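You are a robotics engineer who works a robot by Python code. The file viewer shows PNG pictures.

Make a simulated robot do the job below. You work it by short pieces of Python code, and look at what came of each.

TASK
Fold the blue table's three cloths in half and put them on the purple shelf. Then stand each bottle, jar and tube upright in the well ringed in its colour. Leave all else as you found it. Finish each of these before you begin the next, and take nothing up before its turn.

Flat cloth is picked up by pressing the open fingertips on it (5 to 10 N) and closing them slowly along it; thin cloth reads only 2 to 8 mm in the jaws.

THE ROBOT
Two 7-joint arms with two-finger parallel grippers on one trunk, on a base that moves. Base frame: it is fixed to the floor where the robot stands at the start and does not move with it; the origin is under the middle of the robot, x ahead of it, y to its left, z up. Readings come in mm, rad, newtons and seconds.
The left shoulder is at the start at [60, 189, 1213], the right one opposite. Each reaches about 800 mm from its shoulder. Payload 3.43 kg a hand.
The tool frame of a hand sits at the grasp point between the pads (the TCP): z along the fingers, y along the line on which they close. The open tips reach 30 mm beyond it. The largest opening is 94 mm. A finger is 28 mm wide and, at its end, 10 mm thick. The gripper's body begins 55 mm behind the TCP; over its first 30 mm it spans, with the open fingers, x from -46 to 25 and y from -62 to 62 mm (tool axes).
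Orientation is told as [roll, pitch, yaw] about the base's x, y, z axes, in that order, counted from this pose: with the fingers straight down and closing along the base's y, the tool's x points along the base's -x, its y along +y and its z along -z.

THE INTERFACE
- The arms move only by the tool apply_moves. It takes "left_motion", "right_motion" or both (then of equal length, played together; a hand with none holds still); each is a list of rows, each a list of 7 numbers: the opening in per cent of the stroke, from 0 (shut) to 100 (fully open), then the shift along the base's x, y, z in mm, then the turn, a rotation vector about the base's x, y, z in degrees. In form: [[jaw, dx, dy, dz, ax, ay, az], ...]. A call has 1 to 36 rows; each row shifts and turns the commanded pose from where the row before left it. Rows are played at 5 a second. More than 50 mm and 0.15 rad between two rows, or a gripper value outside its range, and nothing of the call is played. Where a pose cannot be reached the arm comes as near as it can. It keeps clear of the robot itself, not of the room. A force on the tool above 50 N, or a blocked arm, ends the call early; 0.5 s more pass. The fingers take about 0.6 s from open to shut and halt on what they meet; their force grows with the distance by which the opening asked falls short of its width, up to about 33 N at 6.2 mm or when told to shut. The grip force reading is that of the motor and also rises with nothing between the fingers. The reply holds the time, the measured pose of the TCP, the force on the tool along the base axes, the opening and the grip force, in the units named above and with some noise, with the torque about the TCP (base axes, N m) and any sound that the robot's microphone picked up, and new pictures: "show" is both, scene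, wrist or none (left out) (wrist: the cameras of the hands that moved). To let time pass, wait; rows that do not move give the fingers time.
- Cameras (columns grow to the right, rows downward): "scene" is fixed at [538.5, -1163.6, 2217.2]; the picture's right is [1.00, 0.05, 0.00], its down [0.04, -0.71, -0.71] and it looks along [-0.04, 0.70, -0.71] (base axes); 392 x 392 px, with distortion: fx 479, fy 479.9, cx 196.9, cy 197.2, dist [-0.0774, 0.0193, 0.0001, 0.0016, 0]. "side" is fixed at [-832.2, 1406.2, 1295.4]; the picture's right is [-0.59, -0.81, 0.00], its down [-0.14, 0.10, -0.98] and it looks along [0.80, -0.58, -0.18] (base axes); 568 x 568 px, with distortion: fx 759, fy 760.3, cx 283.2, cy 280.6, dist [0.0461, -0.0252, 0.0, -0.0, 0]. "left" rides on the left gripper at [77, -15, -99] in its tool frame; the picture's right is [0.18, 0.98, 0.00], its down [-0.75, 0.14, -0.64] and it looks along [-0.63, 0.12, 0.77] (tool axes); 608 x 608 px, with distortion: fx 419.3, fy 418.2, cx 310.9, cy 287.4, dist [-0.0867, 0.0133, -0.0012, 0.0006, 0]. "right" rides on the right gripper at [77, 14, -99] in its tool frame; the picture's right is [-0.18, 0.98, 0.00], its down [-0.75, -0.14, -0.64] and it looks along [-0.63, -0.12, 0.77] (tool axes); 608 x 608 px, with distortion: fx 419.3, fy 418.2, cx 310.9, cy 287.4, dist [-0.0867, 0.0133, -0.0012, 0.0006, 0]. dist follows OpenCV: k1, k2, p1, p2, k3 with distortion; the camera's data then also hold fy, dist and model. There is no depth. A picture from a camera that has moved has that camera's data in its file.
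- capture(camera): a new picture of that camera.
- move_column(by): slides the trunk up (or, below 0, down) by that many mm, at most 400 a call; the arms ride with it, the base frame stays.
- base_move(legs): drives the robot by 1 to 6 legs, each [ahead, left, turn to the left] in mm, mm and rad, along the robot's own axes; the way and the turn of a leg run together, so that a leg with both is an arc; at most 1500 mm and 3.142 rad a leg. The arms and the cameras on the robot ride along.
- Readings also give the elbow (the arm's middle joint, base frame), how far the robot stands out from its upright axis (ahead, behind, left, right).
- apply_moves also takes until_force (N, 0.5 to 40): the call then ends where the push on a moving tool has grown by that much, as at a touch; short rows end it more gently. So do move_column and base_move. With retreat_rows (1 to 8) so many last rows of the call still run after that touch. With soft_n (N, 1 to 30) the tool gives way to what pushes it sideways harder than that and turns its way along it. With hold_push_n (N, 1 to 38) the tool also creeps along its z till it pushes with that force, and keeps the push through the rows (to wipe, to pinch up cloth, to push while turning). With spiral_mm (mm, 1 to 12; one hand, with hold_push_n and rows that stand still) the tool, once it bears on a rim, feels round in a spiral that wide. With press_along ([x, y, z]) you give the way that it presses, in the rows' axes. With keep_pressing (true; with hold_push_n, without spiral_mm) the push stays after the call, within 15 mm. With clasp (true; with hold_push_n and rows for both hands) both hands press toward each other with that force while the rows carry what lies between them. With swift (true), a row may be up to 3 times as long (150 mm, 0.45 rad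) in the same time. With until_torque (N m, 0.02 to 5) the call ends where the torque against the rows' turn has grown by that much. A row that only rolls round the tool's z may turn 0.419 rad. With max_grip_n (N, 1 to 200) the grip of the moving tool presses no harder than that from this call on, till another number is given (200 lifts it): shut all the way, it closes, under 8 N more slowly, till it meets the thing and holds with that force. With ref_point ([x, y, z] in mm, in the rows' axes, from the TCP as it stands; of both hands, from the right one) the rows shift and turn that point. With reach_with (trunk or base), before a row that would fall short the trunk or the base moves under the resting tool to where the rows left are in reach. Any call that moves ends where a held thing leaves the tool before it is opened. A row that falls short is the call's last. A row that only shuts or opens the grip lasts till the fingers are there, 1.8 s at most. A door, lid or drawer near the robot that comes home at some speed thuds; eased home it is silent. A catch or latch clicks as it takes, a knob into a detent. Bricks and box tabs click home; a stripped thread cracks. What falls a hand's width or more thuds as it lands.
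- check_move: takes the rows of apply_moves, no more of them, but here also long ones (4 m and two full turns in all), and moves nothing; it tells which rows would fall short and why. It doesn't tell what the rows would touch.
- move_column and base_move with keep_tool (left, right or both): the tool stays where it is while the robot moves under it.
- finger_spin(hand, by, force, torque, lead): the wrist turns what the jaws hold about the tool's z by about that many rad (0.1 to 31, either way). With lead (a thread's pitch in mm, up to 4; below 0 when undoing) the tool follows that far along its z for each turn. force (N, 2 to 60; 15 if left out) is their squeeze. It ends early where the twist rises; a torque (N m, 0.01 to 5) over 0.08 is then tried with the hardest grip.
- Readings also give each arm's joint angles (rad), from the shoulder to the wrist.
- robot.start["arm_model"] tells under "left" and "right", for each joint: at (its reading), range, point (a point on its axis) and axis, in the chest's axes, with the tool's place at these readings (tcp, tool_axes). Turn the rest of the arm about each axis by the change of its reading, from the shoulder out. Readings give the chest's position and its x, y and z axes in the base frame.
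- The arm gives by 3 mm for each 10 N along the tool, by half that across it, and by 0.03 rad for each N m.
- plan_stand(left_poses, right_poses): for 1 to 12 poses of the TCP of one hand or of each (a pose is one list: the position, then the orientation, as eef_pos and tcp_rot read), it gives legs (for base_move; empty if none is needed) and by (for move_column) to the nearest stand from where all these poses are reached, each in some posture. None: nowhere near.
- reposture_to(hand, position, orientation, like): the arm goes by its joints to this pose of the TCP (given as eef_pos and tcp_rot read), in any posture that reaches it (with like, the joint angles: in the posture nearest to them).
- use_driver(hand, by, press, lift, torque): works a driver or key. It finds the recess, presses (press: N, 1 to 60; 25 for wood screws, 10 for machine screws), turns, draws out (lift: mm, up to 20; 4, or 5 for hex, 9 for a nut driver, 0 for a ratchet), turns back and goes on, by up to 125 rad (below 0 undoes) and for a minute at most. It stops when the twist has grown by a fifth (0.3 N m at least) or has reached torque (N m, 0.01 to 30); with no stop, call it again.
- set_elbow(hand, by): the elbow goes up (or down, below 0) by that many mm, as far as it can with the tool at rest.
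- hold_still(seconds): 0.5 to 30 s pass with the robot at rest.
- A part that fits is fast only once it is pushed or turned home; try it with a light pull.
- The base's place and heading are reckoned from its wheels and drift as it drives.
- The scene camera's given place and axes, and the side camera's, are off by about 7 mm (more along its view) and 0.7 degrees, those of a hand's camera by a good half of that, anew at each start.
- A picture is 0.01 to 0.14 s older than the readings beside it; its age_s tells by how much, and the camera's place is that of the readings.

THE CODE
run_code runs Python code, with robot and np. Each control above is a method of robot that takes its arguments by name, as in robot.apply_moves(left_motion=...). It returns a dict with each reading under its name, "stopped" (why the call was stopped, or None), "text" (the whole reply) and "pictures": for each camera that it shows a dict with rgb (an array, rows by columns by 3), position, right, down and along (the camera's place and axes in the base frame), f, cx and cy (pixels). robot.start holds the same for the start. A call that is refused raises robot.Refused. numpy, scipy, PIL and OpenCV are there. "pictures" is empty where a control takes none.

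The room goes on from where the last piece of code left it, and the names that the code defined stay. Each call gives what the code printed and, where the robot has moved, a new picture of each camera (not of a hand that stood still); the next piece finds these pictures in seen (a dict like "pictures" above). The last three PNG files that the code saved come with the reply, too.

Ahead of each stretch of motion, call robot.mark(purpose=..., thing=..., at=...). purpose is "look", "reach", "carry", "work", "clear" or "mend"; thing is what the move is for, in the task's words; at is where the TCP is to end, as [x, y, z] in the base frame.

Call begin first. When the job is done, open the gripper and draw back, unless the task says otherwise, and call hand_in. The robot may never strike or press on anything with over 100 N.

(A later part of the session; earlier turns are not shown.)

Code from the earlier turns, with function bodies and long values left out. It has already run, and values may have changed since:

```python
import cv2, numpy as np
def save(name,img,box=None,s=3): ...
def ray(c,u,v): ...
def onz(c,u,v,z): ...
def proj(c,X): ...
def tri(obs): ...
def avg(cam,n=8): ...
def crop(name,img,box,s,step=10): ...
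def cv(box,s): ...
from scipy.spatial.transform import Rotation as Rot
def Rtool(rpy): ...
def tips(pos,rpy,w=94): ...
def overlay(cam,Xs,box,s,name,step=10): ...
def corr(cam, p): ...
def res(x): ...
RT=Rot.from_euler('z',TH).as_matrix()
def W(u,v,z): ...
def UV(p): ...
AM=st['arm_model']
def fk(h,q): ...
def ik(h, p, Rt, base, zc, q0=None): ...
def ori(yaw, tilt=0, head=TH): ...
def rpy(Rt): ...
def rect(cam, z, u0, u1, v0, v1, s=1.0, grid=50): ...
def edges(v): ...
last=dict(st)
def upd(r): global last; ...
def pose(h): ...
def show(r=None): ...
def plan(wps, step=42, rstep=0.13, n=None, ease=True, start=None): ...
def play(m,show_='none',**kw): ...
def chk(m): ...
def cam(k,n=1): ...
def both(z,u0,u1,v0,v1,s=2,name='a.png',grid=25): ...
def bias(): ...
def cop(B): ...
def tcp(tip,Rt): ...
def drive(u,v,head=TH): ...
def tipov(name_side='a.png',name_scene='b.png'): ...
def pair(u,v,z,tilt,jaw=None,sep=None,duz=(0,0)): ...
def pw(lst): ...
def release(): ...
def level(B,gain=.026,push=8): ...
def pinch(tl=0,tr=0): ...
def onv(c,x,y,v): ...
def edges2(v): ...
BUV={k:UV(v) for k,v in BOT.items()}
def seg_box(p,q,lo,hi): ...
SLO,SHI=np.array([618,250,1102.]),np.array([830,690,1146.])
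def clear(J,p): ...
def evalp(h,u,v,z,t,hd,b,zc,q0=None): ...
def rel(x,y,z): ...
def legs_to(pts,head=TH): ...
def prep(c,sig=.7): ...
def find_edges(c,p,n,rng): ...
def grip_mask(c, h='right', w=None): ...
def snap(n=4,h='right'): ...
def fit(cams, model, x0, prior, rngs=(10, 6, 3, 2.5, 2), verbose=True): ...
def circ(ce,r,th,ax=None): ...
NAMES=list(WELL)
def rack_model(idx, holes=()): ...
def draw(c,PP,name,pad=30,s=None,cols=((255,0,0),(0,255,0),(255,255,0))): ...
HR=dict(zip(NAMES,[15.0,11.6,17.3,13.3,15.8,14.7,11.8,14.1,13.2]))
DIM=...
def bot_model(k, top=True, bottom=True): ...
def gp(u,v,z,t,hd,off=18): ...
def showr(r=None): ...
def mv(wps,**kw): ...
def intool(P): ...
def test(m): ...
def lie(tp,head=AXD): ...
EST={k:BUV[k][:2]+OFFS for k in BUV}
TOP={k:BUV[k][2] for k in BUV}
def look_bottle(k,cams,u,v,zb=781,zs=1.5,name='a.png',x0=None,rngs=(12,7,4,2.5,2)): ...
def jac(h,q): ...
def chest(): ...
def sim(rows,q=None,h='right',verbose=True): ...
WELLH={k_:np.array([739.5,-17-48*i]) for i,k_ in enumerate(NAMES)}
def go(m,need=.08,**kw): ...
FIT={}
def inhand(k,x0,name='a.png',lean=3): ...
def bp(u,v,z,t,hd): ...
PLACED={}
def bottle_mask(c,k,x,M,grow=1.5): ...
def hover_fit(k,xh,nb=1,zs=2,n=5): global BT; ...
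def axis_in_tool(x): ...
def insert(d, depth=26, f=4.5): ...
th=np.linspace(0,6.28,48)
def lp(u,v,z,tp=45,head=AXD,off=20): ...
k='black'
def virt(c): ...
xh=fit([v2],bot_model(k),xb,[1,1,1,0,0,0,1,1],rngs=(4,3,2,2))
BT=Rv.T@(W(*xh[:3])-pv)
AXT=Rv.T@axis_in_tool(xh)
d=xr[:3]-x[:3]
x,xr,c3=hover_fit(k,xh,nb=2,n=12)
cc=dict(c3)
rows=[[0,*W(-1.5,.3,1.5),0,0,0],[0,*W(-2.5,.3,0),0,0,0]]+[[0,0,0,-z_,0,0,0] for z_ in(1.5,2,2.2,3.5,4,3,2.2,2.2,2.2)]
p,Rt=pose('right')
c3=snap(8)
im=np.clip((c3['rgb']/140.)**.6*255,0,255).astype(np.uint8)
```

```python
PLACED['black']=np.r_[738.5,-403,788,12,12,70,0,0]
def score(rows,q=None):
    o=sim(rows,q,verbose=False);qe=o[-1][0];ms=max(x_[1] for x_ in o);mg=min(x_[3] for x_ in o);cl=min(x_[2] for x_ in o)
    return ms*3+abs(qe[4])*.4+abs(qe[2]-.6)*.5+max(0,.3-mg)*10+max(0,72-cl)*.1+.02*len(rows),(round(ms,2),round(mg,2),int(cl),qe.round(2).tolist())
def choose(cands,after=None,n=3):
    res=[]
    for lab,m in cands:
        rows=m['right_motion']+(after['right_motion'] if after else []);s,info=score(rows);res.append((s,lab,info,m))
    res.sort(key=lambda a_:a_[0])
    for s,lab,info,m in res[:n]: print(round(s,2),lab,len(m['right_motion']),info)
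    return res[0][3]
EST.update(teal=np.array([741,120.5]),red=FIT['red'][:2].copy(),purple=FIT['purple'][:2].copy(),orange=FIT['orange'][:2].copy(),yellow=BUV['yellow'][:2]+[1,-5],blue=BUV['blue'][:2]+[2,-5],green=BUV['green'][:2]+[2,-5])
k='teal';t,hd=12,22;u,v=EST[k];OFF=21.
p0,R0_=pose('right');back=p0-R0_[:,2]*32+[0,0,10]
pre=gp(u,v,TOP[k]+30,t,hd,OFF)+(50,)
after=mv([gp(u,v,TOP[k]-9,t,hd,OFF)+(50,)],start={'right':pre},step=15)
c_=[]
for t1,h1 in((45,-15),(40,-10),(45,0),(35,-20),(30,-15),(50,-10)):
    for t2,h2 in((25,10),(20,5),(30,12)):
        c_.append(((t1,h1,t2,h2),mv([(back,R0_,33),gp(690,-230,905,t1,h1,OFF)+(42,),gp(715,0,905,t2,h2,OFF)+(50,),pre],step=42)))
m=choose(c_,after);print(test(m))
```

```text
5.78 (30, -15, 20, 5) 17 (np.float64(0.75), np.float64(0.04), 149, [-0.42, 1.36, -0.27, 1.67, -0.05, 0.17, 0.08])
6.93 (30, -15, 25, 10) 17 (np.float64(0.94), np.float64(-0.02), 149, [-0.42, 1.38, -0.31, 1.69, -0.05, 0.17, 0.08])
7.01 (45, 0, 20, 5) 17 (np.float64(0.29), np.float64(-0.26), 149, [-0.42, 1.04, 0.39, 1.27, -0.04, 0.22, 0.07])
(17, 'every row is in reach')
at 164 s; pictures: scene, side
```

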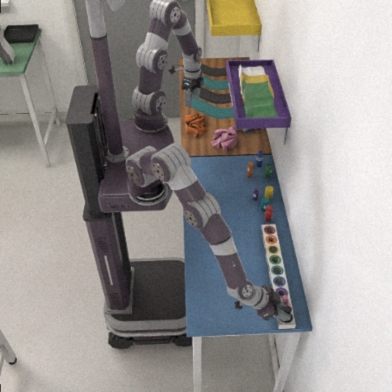

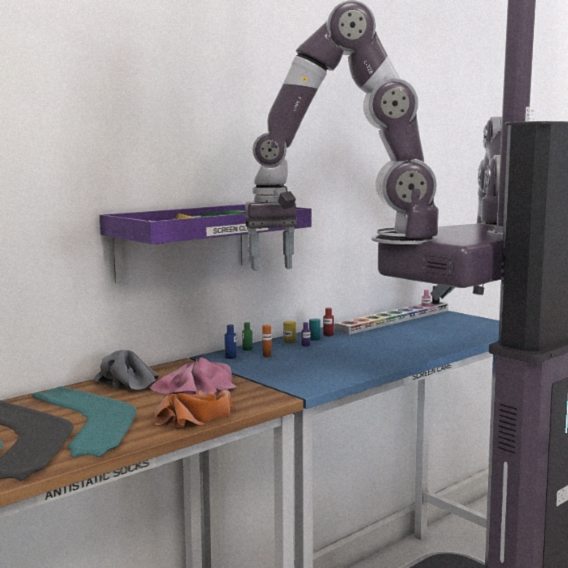

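```python
_ax=np.array(AM['right']['axis'],float);_ax/=np.linalg.norm(_ax,axis=1)[:,None];_pt=np.array(AM['right']['point'],float);_at=np.array(AM['right']['at']);_tc=np.array(AM['right']['tcp'],float)
_U,_,_V=np.linalg.svd(np.array(AM['right']['tool_axes']).T);_TA=_U@_V
_K=[np.array([[0,-a_[2],a_[1]],[a_[2],0,-a_[0]],[-a_[1],a_[0],0]]) for a_ in _ax];_K2=[k_@k_ for k_ in _K];I3=np.eye(3)
def jac(h,q):
    Rm=I3;tt=np.zeros(3);P=np.empty((7,3));A=np.empty((7,3));d=q-_at;s_,c_=np.sin(d),1-np.cos(d)
    for i in range(7):
        P[i]=Rm@_pt[i]+tt;A[i]=Rm@_ax[i];Rm=Rm@(I3+s_[i]*_K[i]+c_[i]*_K2[i]);tt=P[i]-Rm@_pt[i]
    p=Rm@_tc+tt;e=p-P
    J=np.vstack([A[:,1]*e[:,2]-A[:,2]*e[:,1],A[:,2]*e[:,0]-A[:,0]*e[:,2],A[:,0]*e[:,1]-A[:,1]*e[:,0],200*A.T])
    return p,Rm@_TA,P,J
RG=np.array(AM['right']['range'])
def sim(rows,q=None,h='right',verbose=True):
    q=np.array(last['right_joint angles'] if q is None else q,float);o,Rc=chest();p,Rt,_,_=jac(h,q);out=[]
    rows=np.array(rows);dR=Rot.from_rotvec(np.radians(rows[:,4:7])@Rc/2).as_matrix();dP=rows[:,1:4]@Rc/2
    for i in range(len(rows)):
        q_=q.copy()
        for s in range(2):
            p=p+dP[i];Rt=dR[i]@Rt
            for it in range(2):
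                a_,b_,P,J=jac(h,q);E=Rt@b_.T;e=np.r_[p-a_,100*np.array([E[2,1]-E[1,2],E[0,2]-E[2,0],E[1,0]-E[0,1]])]
                q=q+J.T@np.linalg.solve(J@J.T+np.eye(6)*4,e)
        Pw=P@Rc.T+o
        out.append((q.copy(),np.abs(q-q_).max(),clear(Pw,Pw[6]),np.minimum(q-RG[:,0],RG[:,1]-q).min()))
    if verbose:
        st_=max(1,len(out)//6)
        for i in sorted(set(list(range(0,len(out),st_))+[len(out)-1])): print('  ',i,out[i][0].round(2).tolist())
        print('   max step %.2f  shelf %.0f  limit margin %.2f'%(max(o_[1] for o_ in out),min(o_[2] for o_ in out),min(o_[3] for o_ in out)))
    return out
import time
rng=np.random.default_rng(0);t0=time.time();c_=[]
for i in range(300):
    a1=(rng.uniform(690,750),rng.uniform(-300,-180),rng.uniform(900,950),rng.uniform(20,50),rng.uniform(-30,0));a2=(rng.uniform(710,750),rng.uniform(-80,20),rng.uniform(900,940),rng.uniform(5,35),rng.uniform(-5,20))
    c_.append((np.round(a1+a2).astype(int).tolist(),mv([(back,R0_,33),gp(*a1,OFF)+(42,),gp(*a2,OFF)+(50,),pre],step=42)))
m=choose(c_,after,5);print(test(m),time.time()-t0);_=sim(m['right_motion'])
```

```text
2.61 [703, -291, 928, 26, -28, 741, 2, 916, 14, 2] 22 (np.float64(0.33), np.float64(0.23), 149, [-0.42, 1.33, -0.21, 1.64, -0.05, 0.17, 0.08])
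2.72 [711, -278, 902, 30, -28, 717, -15, 908, 16, -5] 21 (np.float64(0.18), np.float64(0.15), 149, [-0.42, 1.05, 0.38, 1.28, -0.04, 0.22, 0.07])
2.81 [749, -293, 946, 28, -28, 735, 10, 915, 15, 2] 21 (np.float64(0.37), np.float64(0.22), 149, [-0.42, 1.34, -0.21, 1.64, -0.05, 0.17, 0.08])
2.87 [693, -221, 901, 22, -29, 733, -1, 903, 15, 4] 20 (np.float64(0.41), np.float64(0.23), 149, [-0.42, 1.33, -0.21, 1.64, -0.05, 0.17, 0.08])
3.08 [750, -270, 939, 32, -28, 721, -64, 929, 21, -1] 21 (np.float64(0.74), np.float64(0.32), 149, [-0.42, 1.24, -0.01, 1.53, -0.05, 0.17, 0.08])
(22, 'every row is in reach') 3.716843605041504
   0 [0.88, 0.84, 1.12, 0.63, -1.54, -0.58, 0.82]
   3 [0.81, 0.48, 1.26, 0.86, -1.47, -0.43, 0.92]
   6 [0.53, 0.33, 1.1, 1.24, -1.32, -0.04, 1.26]
   9 [0.32, 0.41, 0.85, 1.47, -1.23, 0.06, 1.33]
   12 [0.08, 0.62, 0.47, 1.72, -1.1, 0.07, 1.26]
   15 [-0.13, 1.0, -0.18, 1.99, -0.5, 0.1, 0.66]
   18 [-0.31, 1.11, -0.21, 1.85, -0.15, 0.17, 0.26]
   21 [-0.42, 1.23, -0.22, 1.71, -0.04, 0.21, 0.07]
   max step 0.33  shelf 150  limit margin 0.23
at 164 s; pictures: scene, side
```

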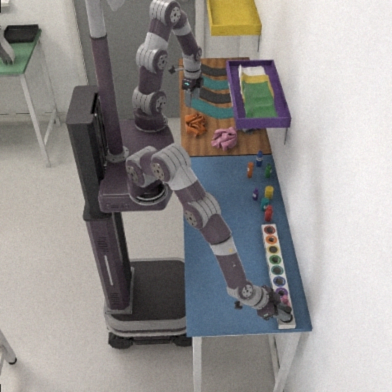

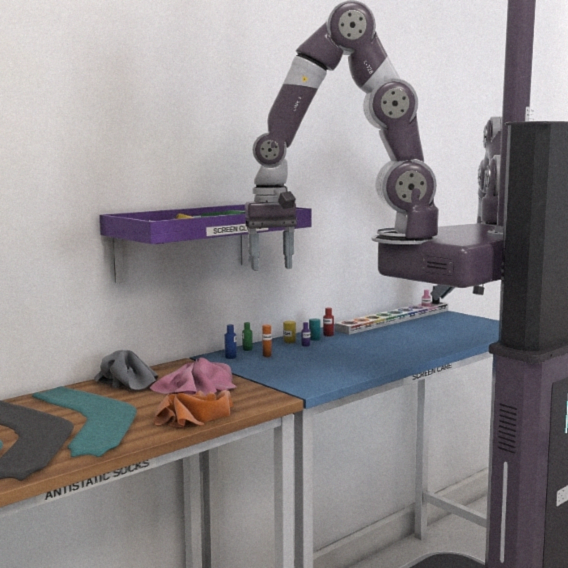

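```python
def hand_pts(w):
    P=[]
    for sy in(1,-1):
        for x_ in(-14,-7,0,7,14):
            for z_,th_ in((30,10),(22,10),(14,10),(6,17),(-5,17),(-20,17),(-35,17),(-55,17)):
                P+=[[x_,sy*w/2,z_],[x_,sy*(w/2+th_),z_]]
    for x_ in np.linspace(-50,25,6):
        for y_ in np.linspace(-62,62,9):
            for z_ in(-55,-90,-130): P.append([x_,y_,z_])
    for d in np.vstack([np.eye(3),-np.eye(3)]+[[[a_,b_,c__] for a_ in(-.6,.6) for b_ in(-.6,.6) for c__ in(-.6,.6)]]): P.append(np.array([82,14,-105])+24*d)
    return np.array(P,float)
def things(skip=()):
    T={}
    for kk in NAMES:
        if kk in skip: continue
        d=DIM[kk];u_,v_,z_=(PLACED[kk][:3] if kk in PLACED else (*EST[kk],781.5))
        T[kk]=[(u_,v_,d[0]+.5,z_+d[3]+3),(u_,v_,d[1]+1,z_+d[2]+1)]
    return T
def sweep(rows,held=None,skip=(),start=None,w=None):
    p,Rt=start or pose('right');T=things(tuple(skip)+((held,) if held else()));worst={}
    for r_ in rows:
        P0=hand_pts(w if w is not None else r_[0]*.94);nh=len(P0)
        if held:
            e1=np.cross(AXT,[0,1,0]);a_=np.linspace(0,6.28,10)[:,None]
            P0=np.vstack([P0]+[BT+AXT*z_+DIM[held][0]*(np.cos(a_)*e1+np.sin(a_)*[0,1,0]) for z_ in(0,20,40)])
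        for s in range(3):
            p=p+np.array(r_[1:4])/3;Rt=Rot.from_rotvec(np.radians(r_[4:7])/3).as_matrix()@Rt;X=(P0@Rt.T+p)@RT
            ds={}
            for kk,cy in T.items():
                ds[kk]=min(np.hypot(np.maximum(np.hypot(X[:,0]-a,X[:,1]-b)-r0,0),np.maximum(X[:,2]-zt,0)).min() for a,b,r0,zt in cy)
            bx_=lambda X,lo,hi:np.linalg.norm(np.maximum(0,np.maximum(np.array(lo)-X,X-np.array(hi))),axis=1).min()
            ds['rack']=bx_(X,(710,-433,700),(770,14,806.3));ds['shelf']=bx_(X,SLO,SHI);ds['wall']=824-X[:,0].max();ds['table']=X[:nh,2].min()-781
            for kk,d in ds.items(): worst[kk]=min(worst.get(kk,999),d)
    return {kk:round(float(d),1) for kk,d in sorted(worst.items(),key=lambda a_:a_[1])[:4]}
c_=[]
for i in range(400):
    a1=(rng.uniform(690,730),rng.uniform(-300,-220),rng.uniform(900,925),rng.uniform(20,38),rng.uniform(-40,-22));a2=(rng.uniform(710,740),rng.uniform(-60,20),rng.uniform(900,920),rng.uniform(8,20),rng.uniform(-12,6))
    c_.append((np.round(a1+a2).astype(int).tolist(),mv([(back,R0_,33),gp(*a1,OFF)+(42,),gp(*a2,OFF)+(50,),pre],step=42)))
m=choose(c_,after,3);print(test(m));print(sweep(m['right_motion']))
```

```text
1.09 [725, -290, 906, 26, -39, 735, -49, 913, 11, -10] 24 (np.float64(0.14), np.float64(0.3), 149, [-0.42, 1.02, 0.45, 1.23, -0.03, 0.24, 0.06])
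1.09 [728, -274, 902, 25, -38, 735, -37, 912, 11, -11] 23 (np.float64(0.15), np.float64(0.3), 149, [-0.42, 1.01, 0.46, 1.22, -0.03, 0.24, 0.06])
1.13 [712, -288, 921, 25, -40, 732, 17, 918, 8, -4] 25 (np.float64(0.14), np.float64(0.33), 149, [-0.42, 1.05, 0.38, 1.28, -0.04, 0.22, 0.07])
(24, 'every row is in reach')
{'black': 0.0, 'red': 4.4, 'pink': 17.1, 'rack': 19.2}
at 164 s; pictures: scene, side
```

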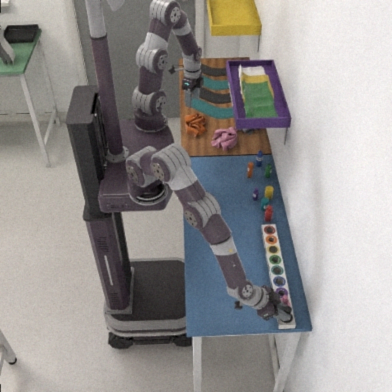

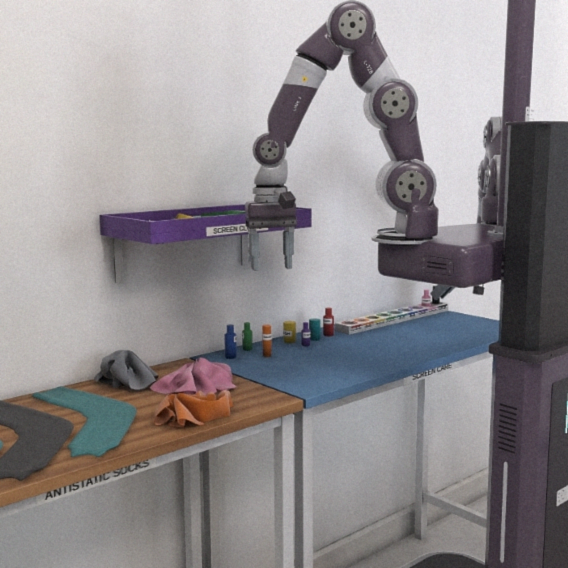

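```python
robot.mark(purpose='clear',thing='black tube',at=back.tolist())
r=go({'right_motion':[[34,0,0,0,0,0,0]]})
p0,R0_=pose('right');back=p0-R0_[:,2]*34+[0,0,14]
pre=gp(u,v,TOP[k]+38,t,hd,OFF)+(46,)
m=mv([(back,R0_,34),gp(725,-285,906,25,-38,OFF)+(40,),gp(735,0,914,11,-4,OFF)+(46,),pre],step=42)
sw=sweep(m['right_motion']);print(sw,score(m['right_motion']),sweep(mv([gp(u,v,TOP[k]-9,t,hd,OFF)+(46,)],start={'right':pre},step=15)['right_motion'],start=pre[:2]))
if min(sw.values())>1.5:
    robot.mark(purpose='reach',thing='teal jar',at=gp(u,v,TOP[k]-9,t,hd,OFF)[0].tolist())
    r=go(m)
    if r: DIM[k]=[14.5,14.7,56,42];c0=snap();xb=look_bottle(k,[c0],u,v,781.5)
```

```text
stopped None t 165.1 uv [ 712.  -402.9  851.7] rot [  0.3 -44.9   5.5] F [-0.2, -0.1, 0.1] w 31.8 g 0.1 q [0.86, 0.93, 1.08, 0.59, -1.54, -0.57, 0.84] base [210.2, 131.8, 0.099] 1212.2
{'black': 3.1, 'pink': 9.0, 'red': 12.8, 'rack': 19.0} (np.float64(1.0712038205052348), (np.float64(0.14), np.float64(0.35), 147, [-0.42, 0.97, 0.27, 1.43, -0.02, 0.26, 0.05])) {'teal': 5.9, 'red': 6.0, 'purple': 20.1, 'yellow': 22.7}
stopped None t 171.0 uv [736.4 118.8 895.3] rot [  0.1 -12.2  27.8] F [-0.2, 0.3, 0.1] w 43.8 g 0.1 q [-0.42, 0.93, 0.33, 1.41, -0.02, 0.26, 0.04] base [210.2, 131.8, 0.099] 1212.3
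fit [744.16, 118.89, 781.51, 15.75, 16.08, 52.67, 0.0, 0.0] n 77 med 0.23 inl 0.92
at 171 s; pictures: scene, right, side, a.png
```

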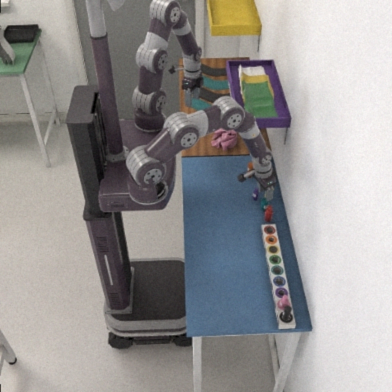

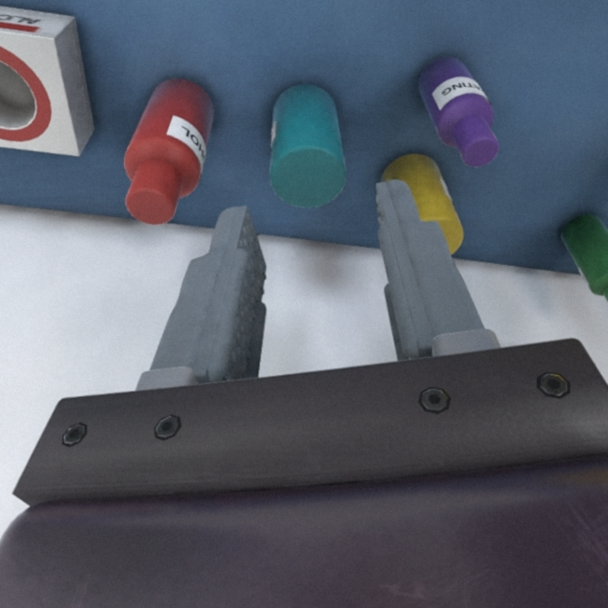

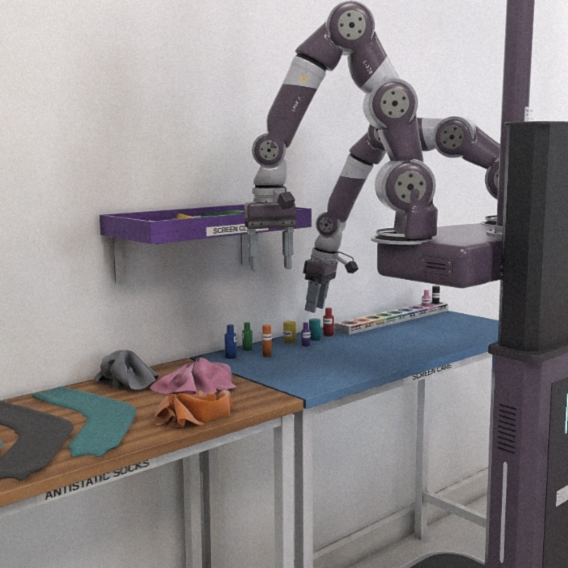

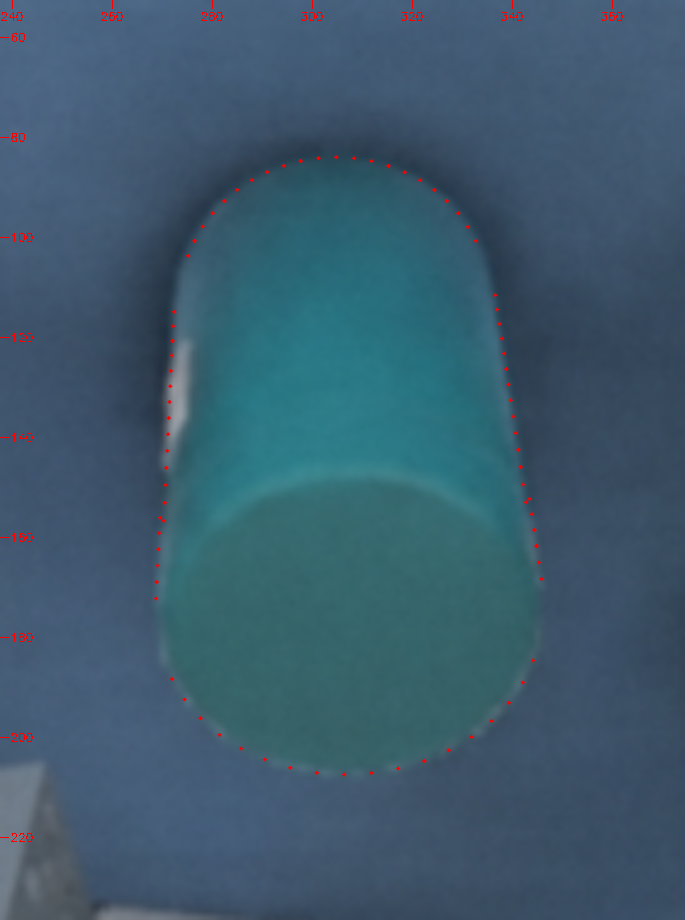

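```python
def update_others(c,ks,zb=781.5):
    for kk in ks:
        d=DIM[kk];x_=fit([c],bot_model(kk),[*EST[kk],zb,d[0],d[1],d[2],0,0],[6,6,0,1,1,2,0,0],rngs=(10,6,3,2),verbose=False);print(kk,x_[:6].round(1));FIT[kk]=x_
def grasp(k,xb,c0,t,hd,below,off,jaw,grip=22,step=15):
    global BT,AXT
    zt=xb[2]+xb[5]-below;u,v=xb[:2];p,Rt=pose('right');zn=(p+off*Rt[:,2])[2]
    m=mv([gp(u,v,(zn+zt)/2+3,t,hd,off)+(jaw,),gp(u,v,zt,t,hd,off)+(jaw,)],step=step)
    EST[k]=xb[:2].copy();sw=sweep(m['right_motion']);print(sw)
    assert min(sw.values())>1.5
    assert go(m)
    c1=snap();x=look_bottle(k,[c0,c1],0,0,x0=xb,zs=3,rngs=(6,4,2.5,2),name='b.png')
    e=intool(W(x[0],x[1],x[2]+x[5]-below));print('cap in tool',e)
    if abs(e[1])>2.5 or abs(e[0])>5: print('off centre');return None
    p,Rt=pose('right')
    if abs(e[1])>.8: play({'right_motion':[[jaw,*(Rt[:,1]*e[1]),0,0,0]]})
    play({'right_motion':[[0,0,0,0,0,0,0]]},max_grip_n=grip);showr()
    xh,c2=inhand(k,x,lean=1);BT=intool(W(*xh[:3]));AXT=c2['tcp'][1].T@axis_in_tool(xh);print('bottom in tool',BT)
    return xh,c1,c2
update_others(c0,('red','purple'))
for kk in('red','purple'): EST[kk]=FIT[kk][:2].copy()
xb[0]-=.5
out=grasp(k,xb,c0,t,hd,9,OFF,46)
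```

```text
red [750.7  59.6 781.5  15.    9.   74.4]
purple [713.  177.7 781.5  11.6   7.1  62.5]
{'red': 4.5, 'teal': 5.9, 'purple': 20.2, 'yellow': 22.3}
stopped None t 172.5 uv [739.6 117.2 845.3] rot [  0.1 -12.1  27.8] F [-0.4, 0.0, 0.2] w 43.8 g 0.1 q [-0.41, 1.08, 0.34, 1.3, -0.01, 0.21, 0.04] base [210.2, 131.8, 0.099] 1212.3
fit [744.08, 118.92, 781.49, 15.72, 15.64, 52.66, 0.0, 0.0] n 157 med 0.31 inl 0.82
cap in tool [-0.47 -0.07 20.7 ]
stopped None t 173.7 uv [740.1 116.8 845.5] rot [  0.1 -12.   27.8] F [-0.4, 0.5, 0.2] w 29.8 g 19.1 q [-0.41, 1.08, 0.34, 1.3, -0.01, 0.22, 0.03] base [210.2, 131.8, 0.099] 1212.3
fit [743.8, 119.05, 781.49, 15.72, 15.64, 52.66, 7.53, -2.11] n 46 med 0.25 inl 0.89
bottom in tool [ 9.09  0.56 63.5 ]
at 174 s; pictures: scene, right, side, b.png, a.png
```

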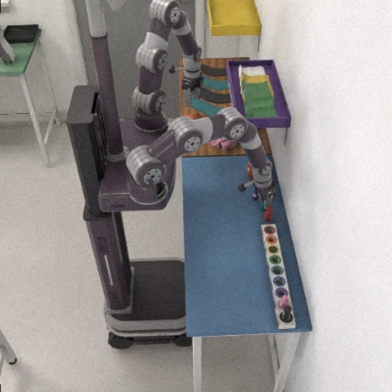

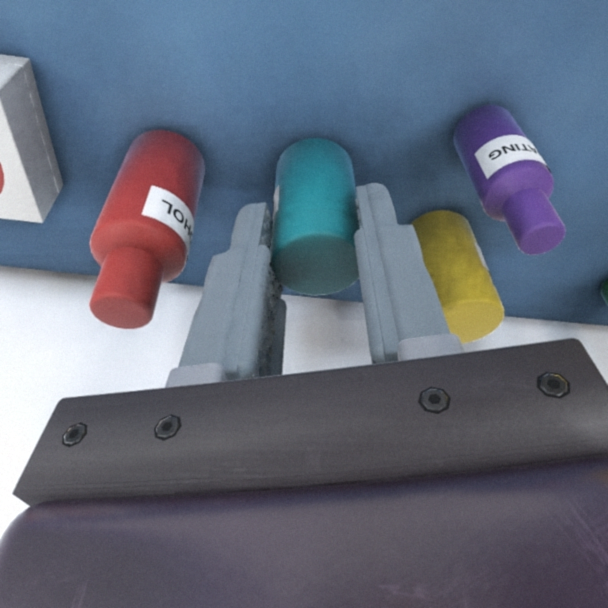

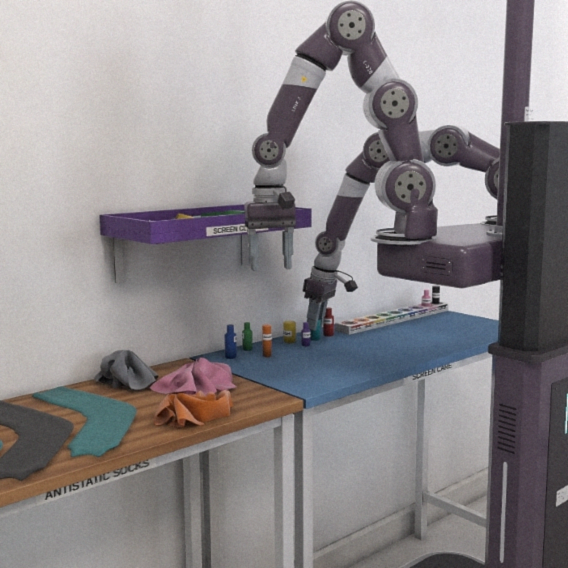

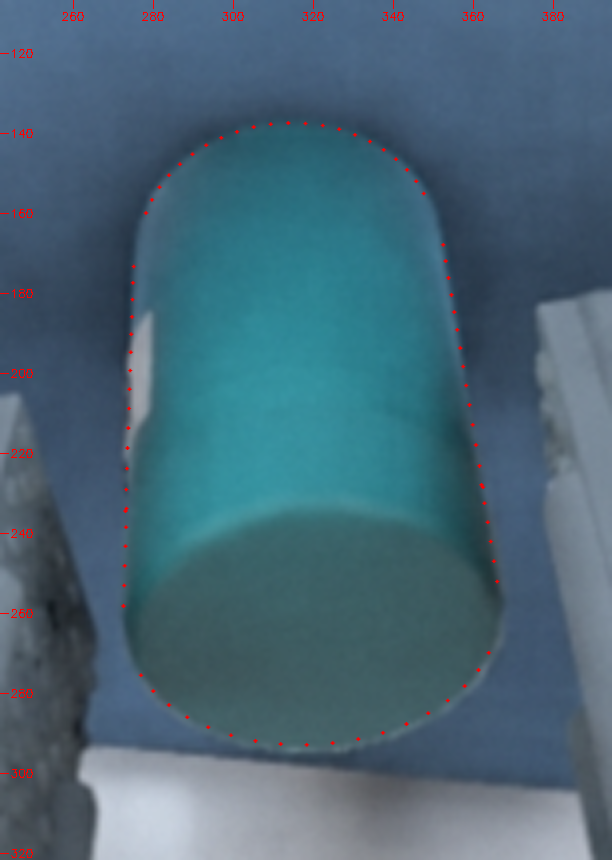

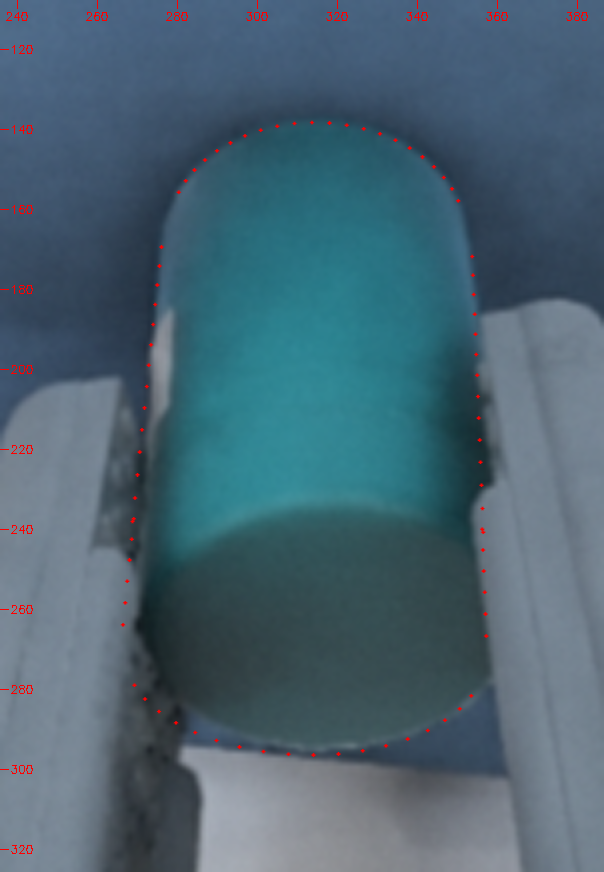

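```python
def upright():
    global AXT
    AXT=pose('right')[1].T@np.array([0,0,1.])
def hover_fit(k,xh,nb=1,zs=2,n=5):
    c=snap(n);p,Rt=pose('right');b=UV(p+Rt@BT);axw=RT.T@Rt@AXT
    x0=np.r_[b,xh[3:6],np.degrees(np.arctan2(axw[0],axw[2])),np.degrees(np.arctan2(axw[1],axw[2]))]
    x=fit([c],bot_model(k,top=False),x0,[.7,.7,.5,0,0,0,0,0],rngs=(3,2.5,2))
    print('in-hand shift',(x[:3]-b).round(2))
    c2=dict(c);c2['mask']=c['mask'].copy();bottle_mask(c,k,x,c2['mask'])
    for kk,xx in PLACED.items(): bottle_mask(c,kk,xx,c2['mask'],2.5)
    i=NAMES.index(k);idx=[i]+[j for j in range(i-nb,i+nb+1) if j!=i and 0<=j<9]
    xr=fit([c2],rack_model(idx),[*WELLH[k],806,0,22.55,48],[10,10,zs,1.5,0,0],rngs=(14,8,4,2.5,2))
    th=np.linspace(0,6.28,48)
    draw(c,[bot_model(k)(x,c)[0],rack_model(idx)(xr,c)[0],circ(W(*xr[:3]),HR[k]+.5,th)[0]],'a.png',pad=15)
    print('well',xr[:3].round(2),'bottom',x[:3].round(2),'to go',(xr[:3]-x[:3]).round(2),'by stored foot',(xr[:3]-b).round(2))
    return x,xr,c
def carry(k,cands,label):
    ok=[]
    for lab,m in cands:
        sw=sweep(m['right_motion'],held=k,w=last['right_gripper_width'])
        if min(sw.values())>5: ok.append(((lab,sw),m))
    if not ok: print('no clear way',lab,sw);return None
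    m=choose(ok,None,1)
    p,Rt=pose('right')
    robot.mark(purpose='carry',thing=label,at=(p+np.sum(np.array(m['right_motion'])[:,1:4],0)-[0,0,25]).tolist())
    return go(m)
xh=out[0];xh[6:]=0;upright();b0=xh[:3];wu,wv=WELLH[k]
c_=[((h1,hw),mv([bp(b0[0],b0[1],850,t,hd)+(0,),bp(735,60,885,t,h1)+(0,),bp(wu,wv+25,845,t,hw+2)+(0,),bp(wu,wv,813,t,hw)+(0,)],step=34)) for h1 in(10,18) for hw in(0,-10)]
r=carry(k,c_,'teal jar')
if r: x,xr,c3=hover_fit(k,xh)
```

```text
0.73 ((18, -10), {'rack': 6.7, 'red': 12.2, 'wall': 25.9, 'yellow': 26.4}) 15 (np.float64(0.09), np.float64(0.66), 149, [0.3, 0.91, 0.4, 1.45, 0.16, 0.17, -0.29])
stopped None t 177.8 uv [ 734.3 -209.5  877.1] rot [ -0.5 -12.   -3.9] F [0.0, -0.2, -0.5] w 29.8 g 18.7 q [0.29, 0.9, 0.42, 1.44, 0.1, 0.17, -0.23] base [210.2, 131.8, 0.099] 1212.3
fit [739.31, -210.93, 813.11, 15.72, 15.64, 52.66, 0.1, 0.61] n 33 med 0.22 inl 0.94
in-hand shift [ 0.8  -0.72  0.02]
fit [739.69, -210.05, 805.56, -0.1, 22.55, 48.0] n 116 med 0.19 inl 1.0
well [ 739.69 -210.05  805.56] bottom [ 739.31 -210.93  813.11] to go [ 0.38  0.88 -7.55] by stored foot [ 1.18  0.16 -7.53]
at 178 s; pictures: scene, right, side, a.png
```

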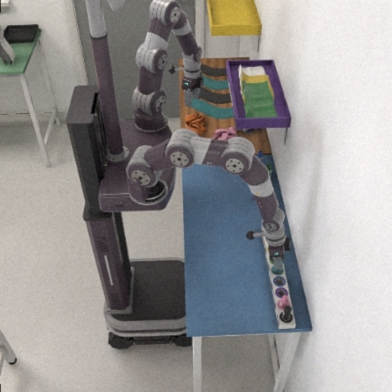

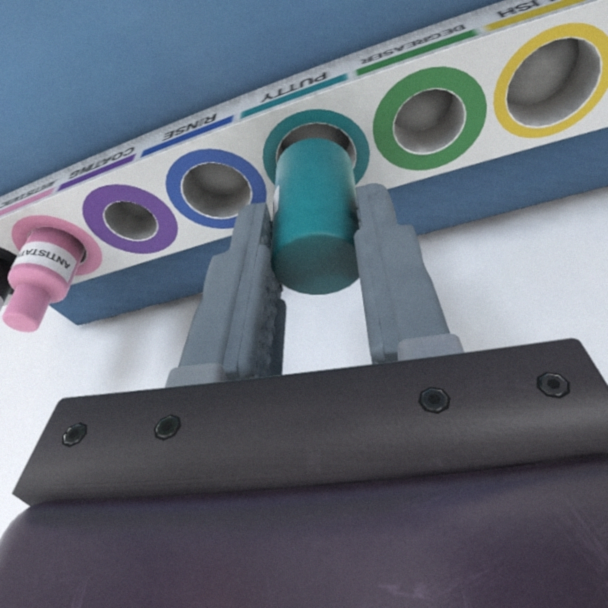

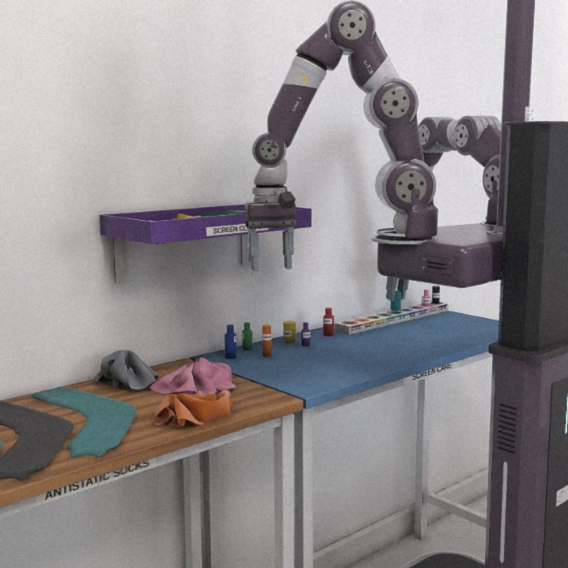

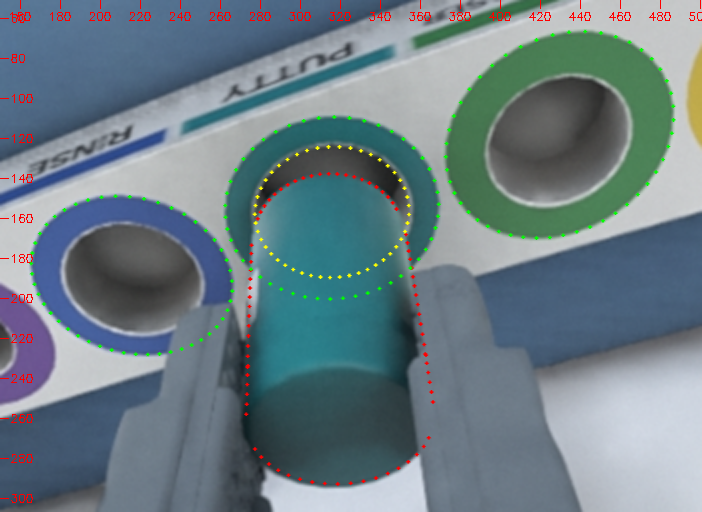

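```python
d=xr[:3]-x[:3];d[0]+=.2;d[1]-=.15
r=insert(d,depth=21)
```

```text
stopped stopped in row 12 (right hand): the force on the tool changed by as much as was asked; the commanded pose now lies on the row's line, as far along as the tool got t 180.7 uv [ 734.5 -208.8  851.4] rot [ -0.5 -12.   -3.9] F [0.2, 0.1, -0.1] w 29.8 g 19.1 q [0.29, 0.98, 0.43, 1.39, 0.13, 0.15, -0.25] base [210.2, 131.8, 0.099] 1212.3
bottom now [ 738.7 -209.5  787.4] M [0.0, -0.02, 0.0]
at 181 s; pictures: scene, right, side
```

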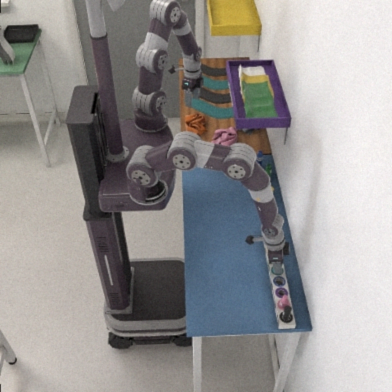

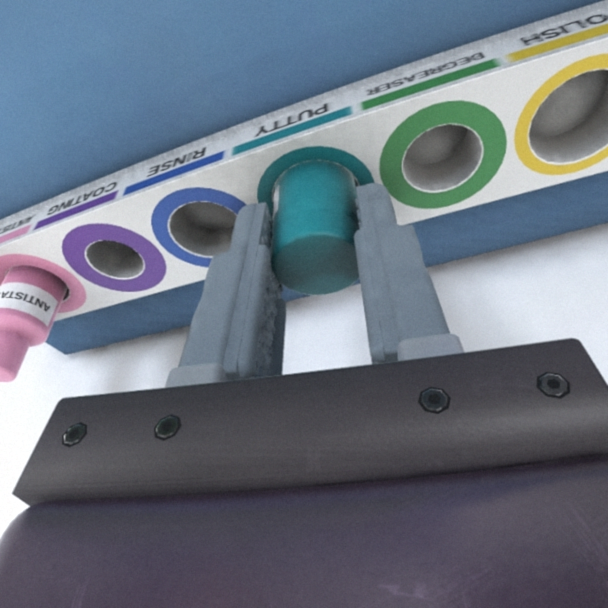

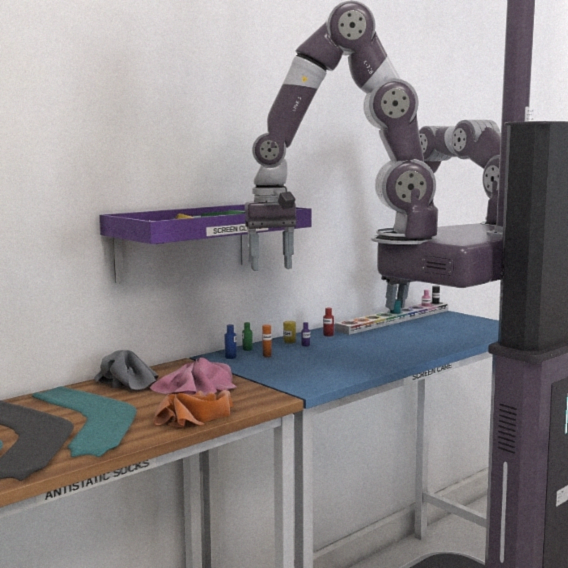

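```python
LABEL=dict(red='red bottle',orange='orange tube',yellow='yellow jar',green='green bottle',teal='teal jar',blue='blue bottle',purple='purple bottle',pink='pink bottle',black='black tube')
def let_go(k,xr,xh,extra=9):
    PLACED[k]=np.r_[xr[0],xr[1],788,xh[3:6],0,0];DIM[k][:3]=list(xh[3:6])
    robot.mark(purpose='clear',thing=LABEL[k],at=(pose('right')[0]+[0,0,35]).tolist())
    j=(last['right_gripper_width']+extra)/.94
    return go({'right_motion':[[j,0,0,0,0,0,0]]})
def reach(k,cands,after,at):
    ok=[]
    for lab,m in cands:
        sw=sweep(m['right_motion'])
        if min(sw.values())>2: ok.append(((lab,sw),m))
    if not ok: print('no clear way',lab,sw);return None
    m=choose(ok,after,1);robot.mark(purpose='reach',thing=LABEL[k],at=at.tolist());return go(m)
r=let_go(k,xr,xh)
DIM['red']=[14.7,9,75,52];DIM['purple']=[11.3,7.1,62.5,42]
k='red';t,hd=10,15;u,v=EST[k];OFF=23.5;jaw=36;below=6.5
top=781.5+DIM[k][2];pre=gp(u,v,top+30,t,hd,OFF)+(jaw,);fin=gp(u,v,top-below,t,hd,OFF)+(jaw,)
after=mv([fin],start={'right':pre},step=15);p0,R0_=pose('right')
c_=[(h1,mv([(p0+[0,0,34],R0_,None),gp(742,-70,905,t,h1,OFF)+(jaw,),pre],step=38)) for h1 in(-5,2,8)]
r=reach(k,c_,after,fin[0])
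if r: c0=snap();xb=look_bottle(k,[c0],u,v,781.5)
```

```text
stopped None t 181.2 uv [ 734.3 -208.6  851.6] rot [ -0.5 -11.9  -3.9] F [0.1, 0.1, -0.1] w 38.8 g 0.2 q [0.29, 0.98, 0.43, 1.39, 0.12, 0.15, -0.24] base [210.2, 131.8, 0.099] 1212.3
0.71 (8, {'teal': 2.4, 'rack': 18.5, 'red': 22.8, 'wall': 22.8}) 11 (np.float64(0.09), np.float64(0.65), 200, [-0.3, 0.97, 0.37, 1.36, -0.02, 0.26, 0.05])
stopped None t 184.4 uv [746.9  58.  908.8] rot [  0.4 -10.   20.6] F [-0.2, 0.3, 0.2] w 32.8 g 0.1 q [-0.29, 0.86, 0.38, 1.41, 0.01, 0.31, 0.02] base [210.2, 131.8, 0.099] 1212.3
fit [750.53, 59.44, 781.5, 15.2, 9.18, 73.09, 0.0, 0.0] n 80 med 0.14 inl 0.96
at 184 s; pictures: scene, right, side, a.png
```

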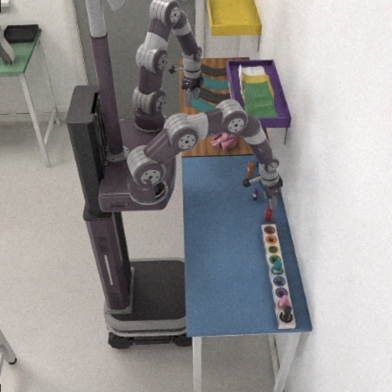

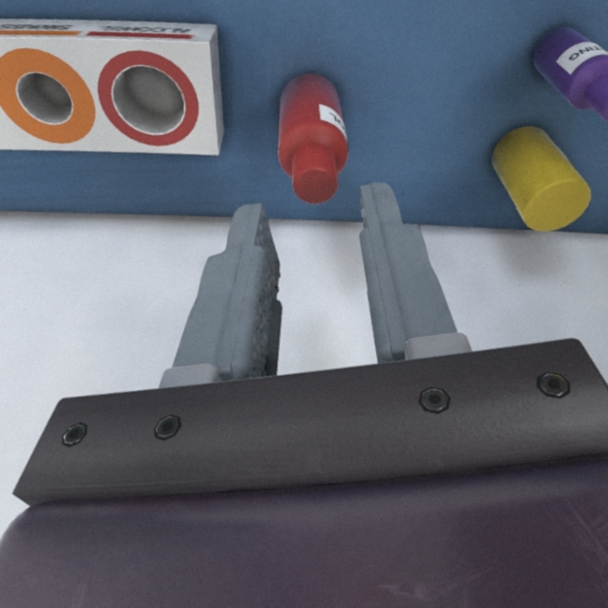

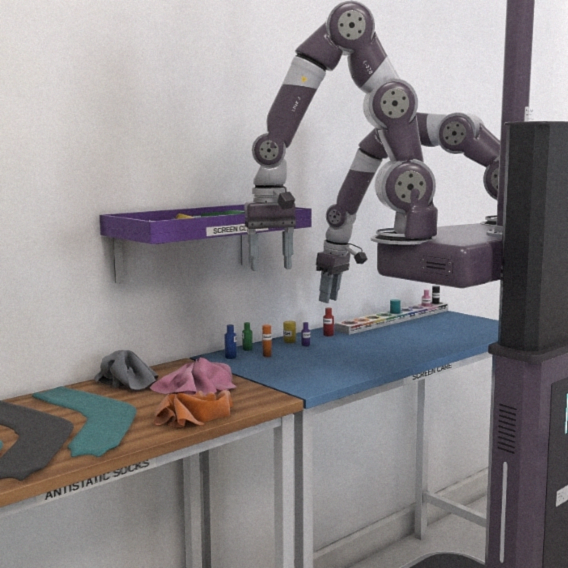

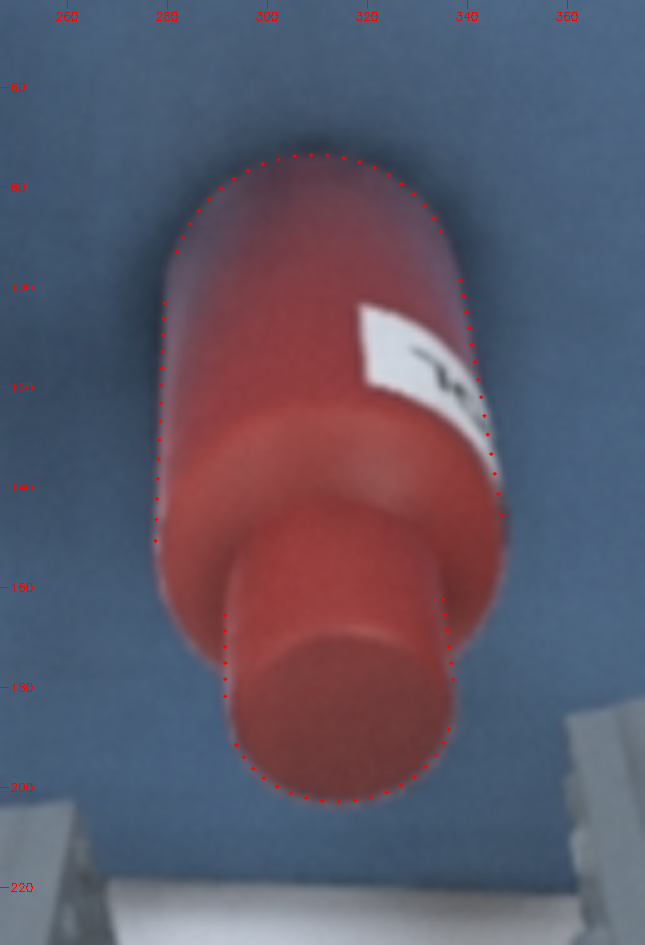

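```python
def inhand(k,x0,name='a.png',lean=0):
    c=snap();x=fit([c],bot_model(k,top=False),x0,[1.5,1.5,0,0,0,0,0,0],rngs=(4,3,2.5,2))
    draw(c,[bot_model(k)(x,c)[0]],name);return x,c
xw=fit([c0],rack_model([0,1]),[*WELLH['red'],806,0,22.55,48],[10,10,2,1.5,0,0],rngs=(14,8,4,2.5,2))
for i,k_ in enumerate(NAMES[:4]): WELLH[k_]=np.array([xw[0]+(739.7-xw[0])*i/4,xw[1]+(-210.05-xw[1])*i/4])
DIM['yellow']=[16.8,17,54,40];update_others(c0,('yellow',));EST['yellow']=FIT['yellow'][:2].copy()
out=grasp(k,xb,c0,t,hd,below,OFF,jaw)
if out:
    xh=out[0];b0=xh[:3];wu,wv=WELLH[k]
    c_=[(hw,mv([bp(b0[0],b0[1]-2,812,t,hd)+(0,),bp((b0[0]+wu)/2,(b0[1]+wv)/2,828,t,(hd+hw)/2)+(0,),bp(wu,wv,813,t,hw)+(0,)],step=24)) for hw in(8,)]
    r=carry(k,c_,LABEL[k])
    if r: x,xr,c3=hover_fit(k,xh)
```

```text
fit [742.31, -15.24, 805.77, -0.22, 22.55, 48.0] n 86 med 0.14 inl 1.0
yellow [770.8 184.6 781.5  16.8  16.9  52. ]
{'red': 4.8, 'wall': 22.8, 'rack': 36.7, 'table': 58.3}
stopped None t 185.8 uv [746.3  58.6 871.9] rot [ -0.3 -10.1  20.7] F [-0.3, 0.3, 0.6] w 32.8 g 0.1 q [-0.3, 0.96, 0.39, 1.35, -0.04, 0.26, 0.07] base [210.2, 131.8, 0.099] 1212.3
fit [750.11, 59.56, 782.1, 15.14, 8.9, 73.57, 0.0, 0.0] n 156 med 0.25 inl 0.94
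cap in tool [ 0.14  0.1  23.06]
stopped None t 186.9 uv [746.2  58.4 871.7] rot [-0.4 -9.8 20.7] F [-0.6, 0.2, 0.2] w 16.6 g 19.4 q [-0.3, 0.96, 0.39, 1.35, -0.04, 0.27, 0.07] base [210.2, 131.8, 0.099] 1212.3
fit [749.84, 58.76, 782.1, 15.14, 8.9, 73.57, 0.0, 0.0] n 44 med 0.13 inl 0.95
bottom in tool [1.171e+01 5.000e-02 8.891e+01]
0.39 (8, {'rack': 6.6, 'wall': 23.3, 'table': 62.2, 'yellow': 87.2}) 7 (np.float64(0.05), np.float64(0.66), 202, [-0.14, 0.81, 0.43, 1.49, 0.01, 0.23, -0.02])
stopped None t 188.7 uv [738.6 -16.5 902.2] rot [  0.5 -10.1  14.1] F [-0.4, 0.1, -0.1] w 16.6 g 19.5 q [-0.13, 0.81, 0.44, 1.49, 0.05, 0.23, -0.07] base [210.2, 131.8, 0.099] 1212.3
fit [741.85, -15.16, 812.61, 15.14, 8.9, 73.57, -0.15, -0.94] n 44 med 0.2 inl 0.89
in-hand shift [-0.64 -0.06 -0.01]
fit [741.67, -16.14, 805.56, -0.12, 22.55, 48.0] n 81 med 0.12 inl 1.0
well [741.67 -16.14 805.56] bottom [741.85 -15.16 812.61] to go [-0.18 -0.98 -7.05] by stored foot [-0.81 -1.04 -7.06]
at 189 s; pictures: scene, right, side, b.png, a.png
```

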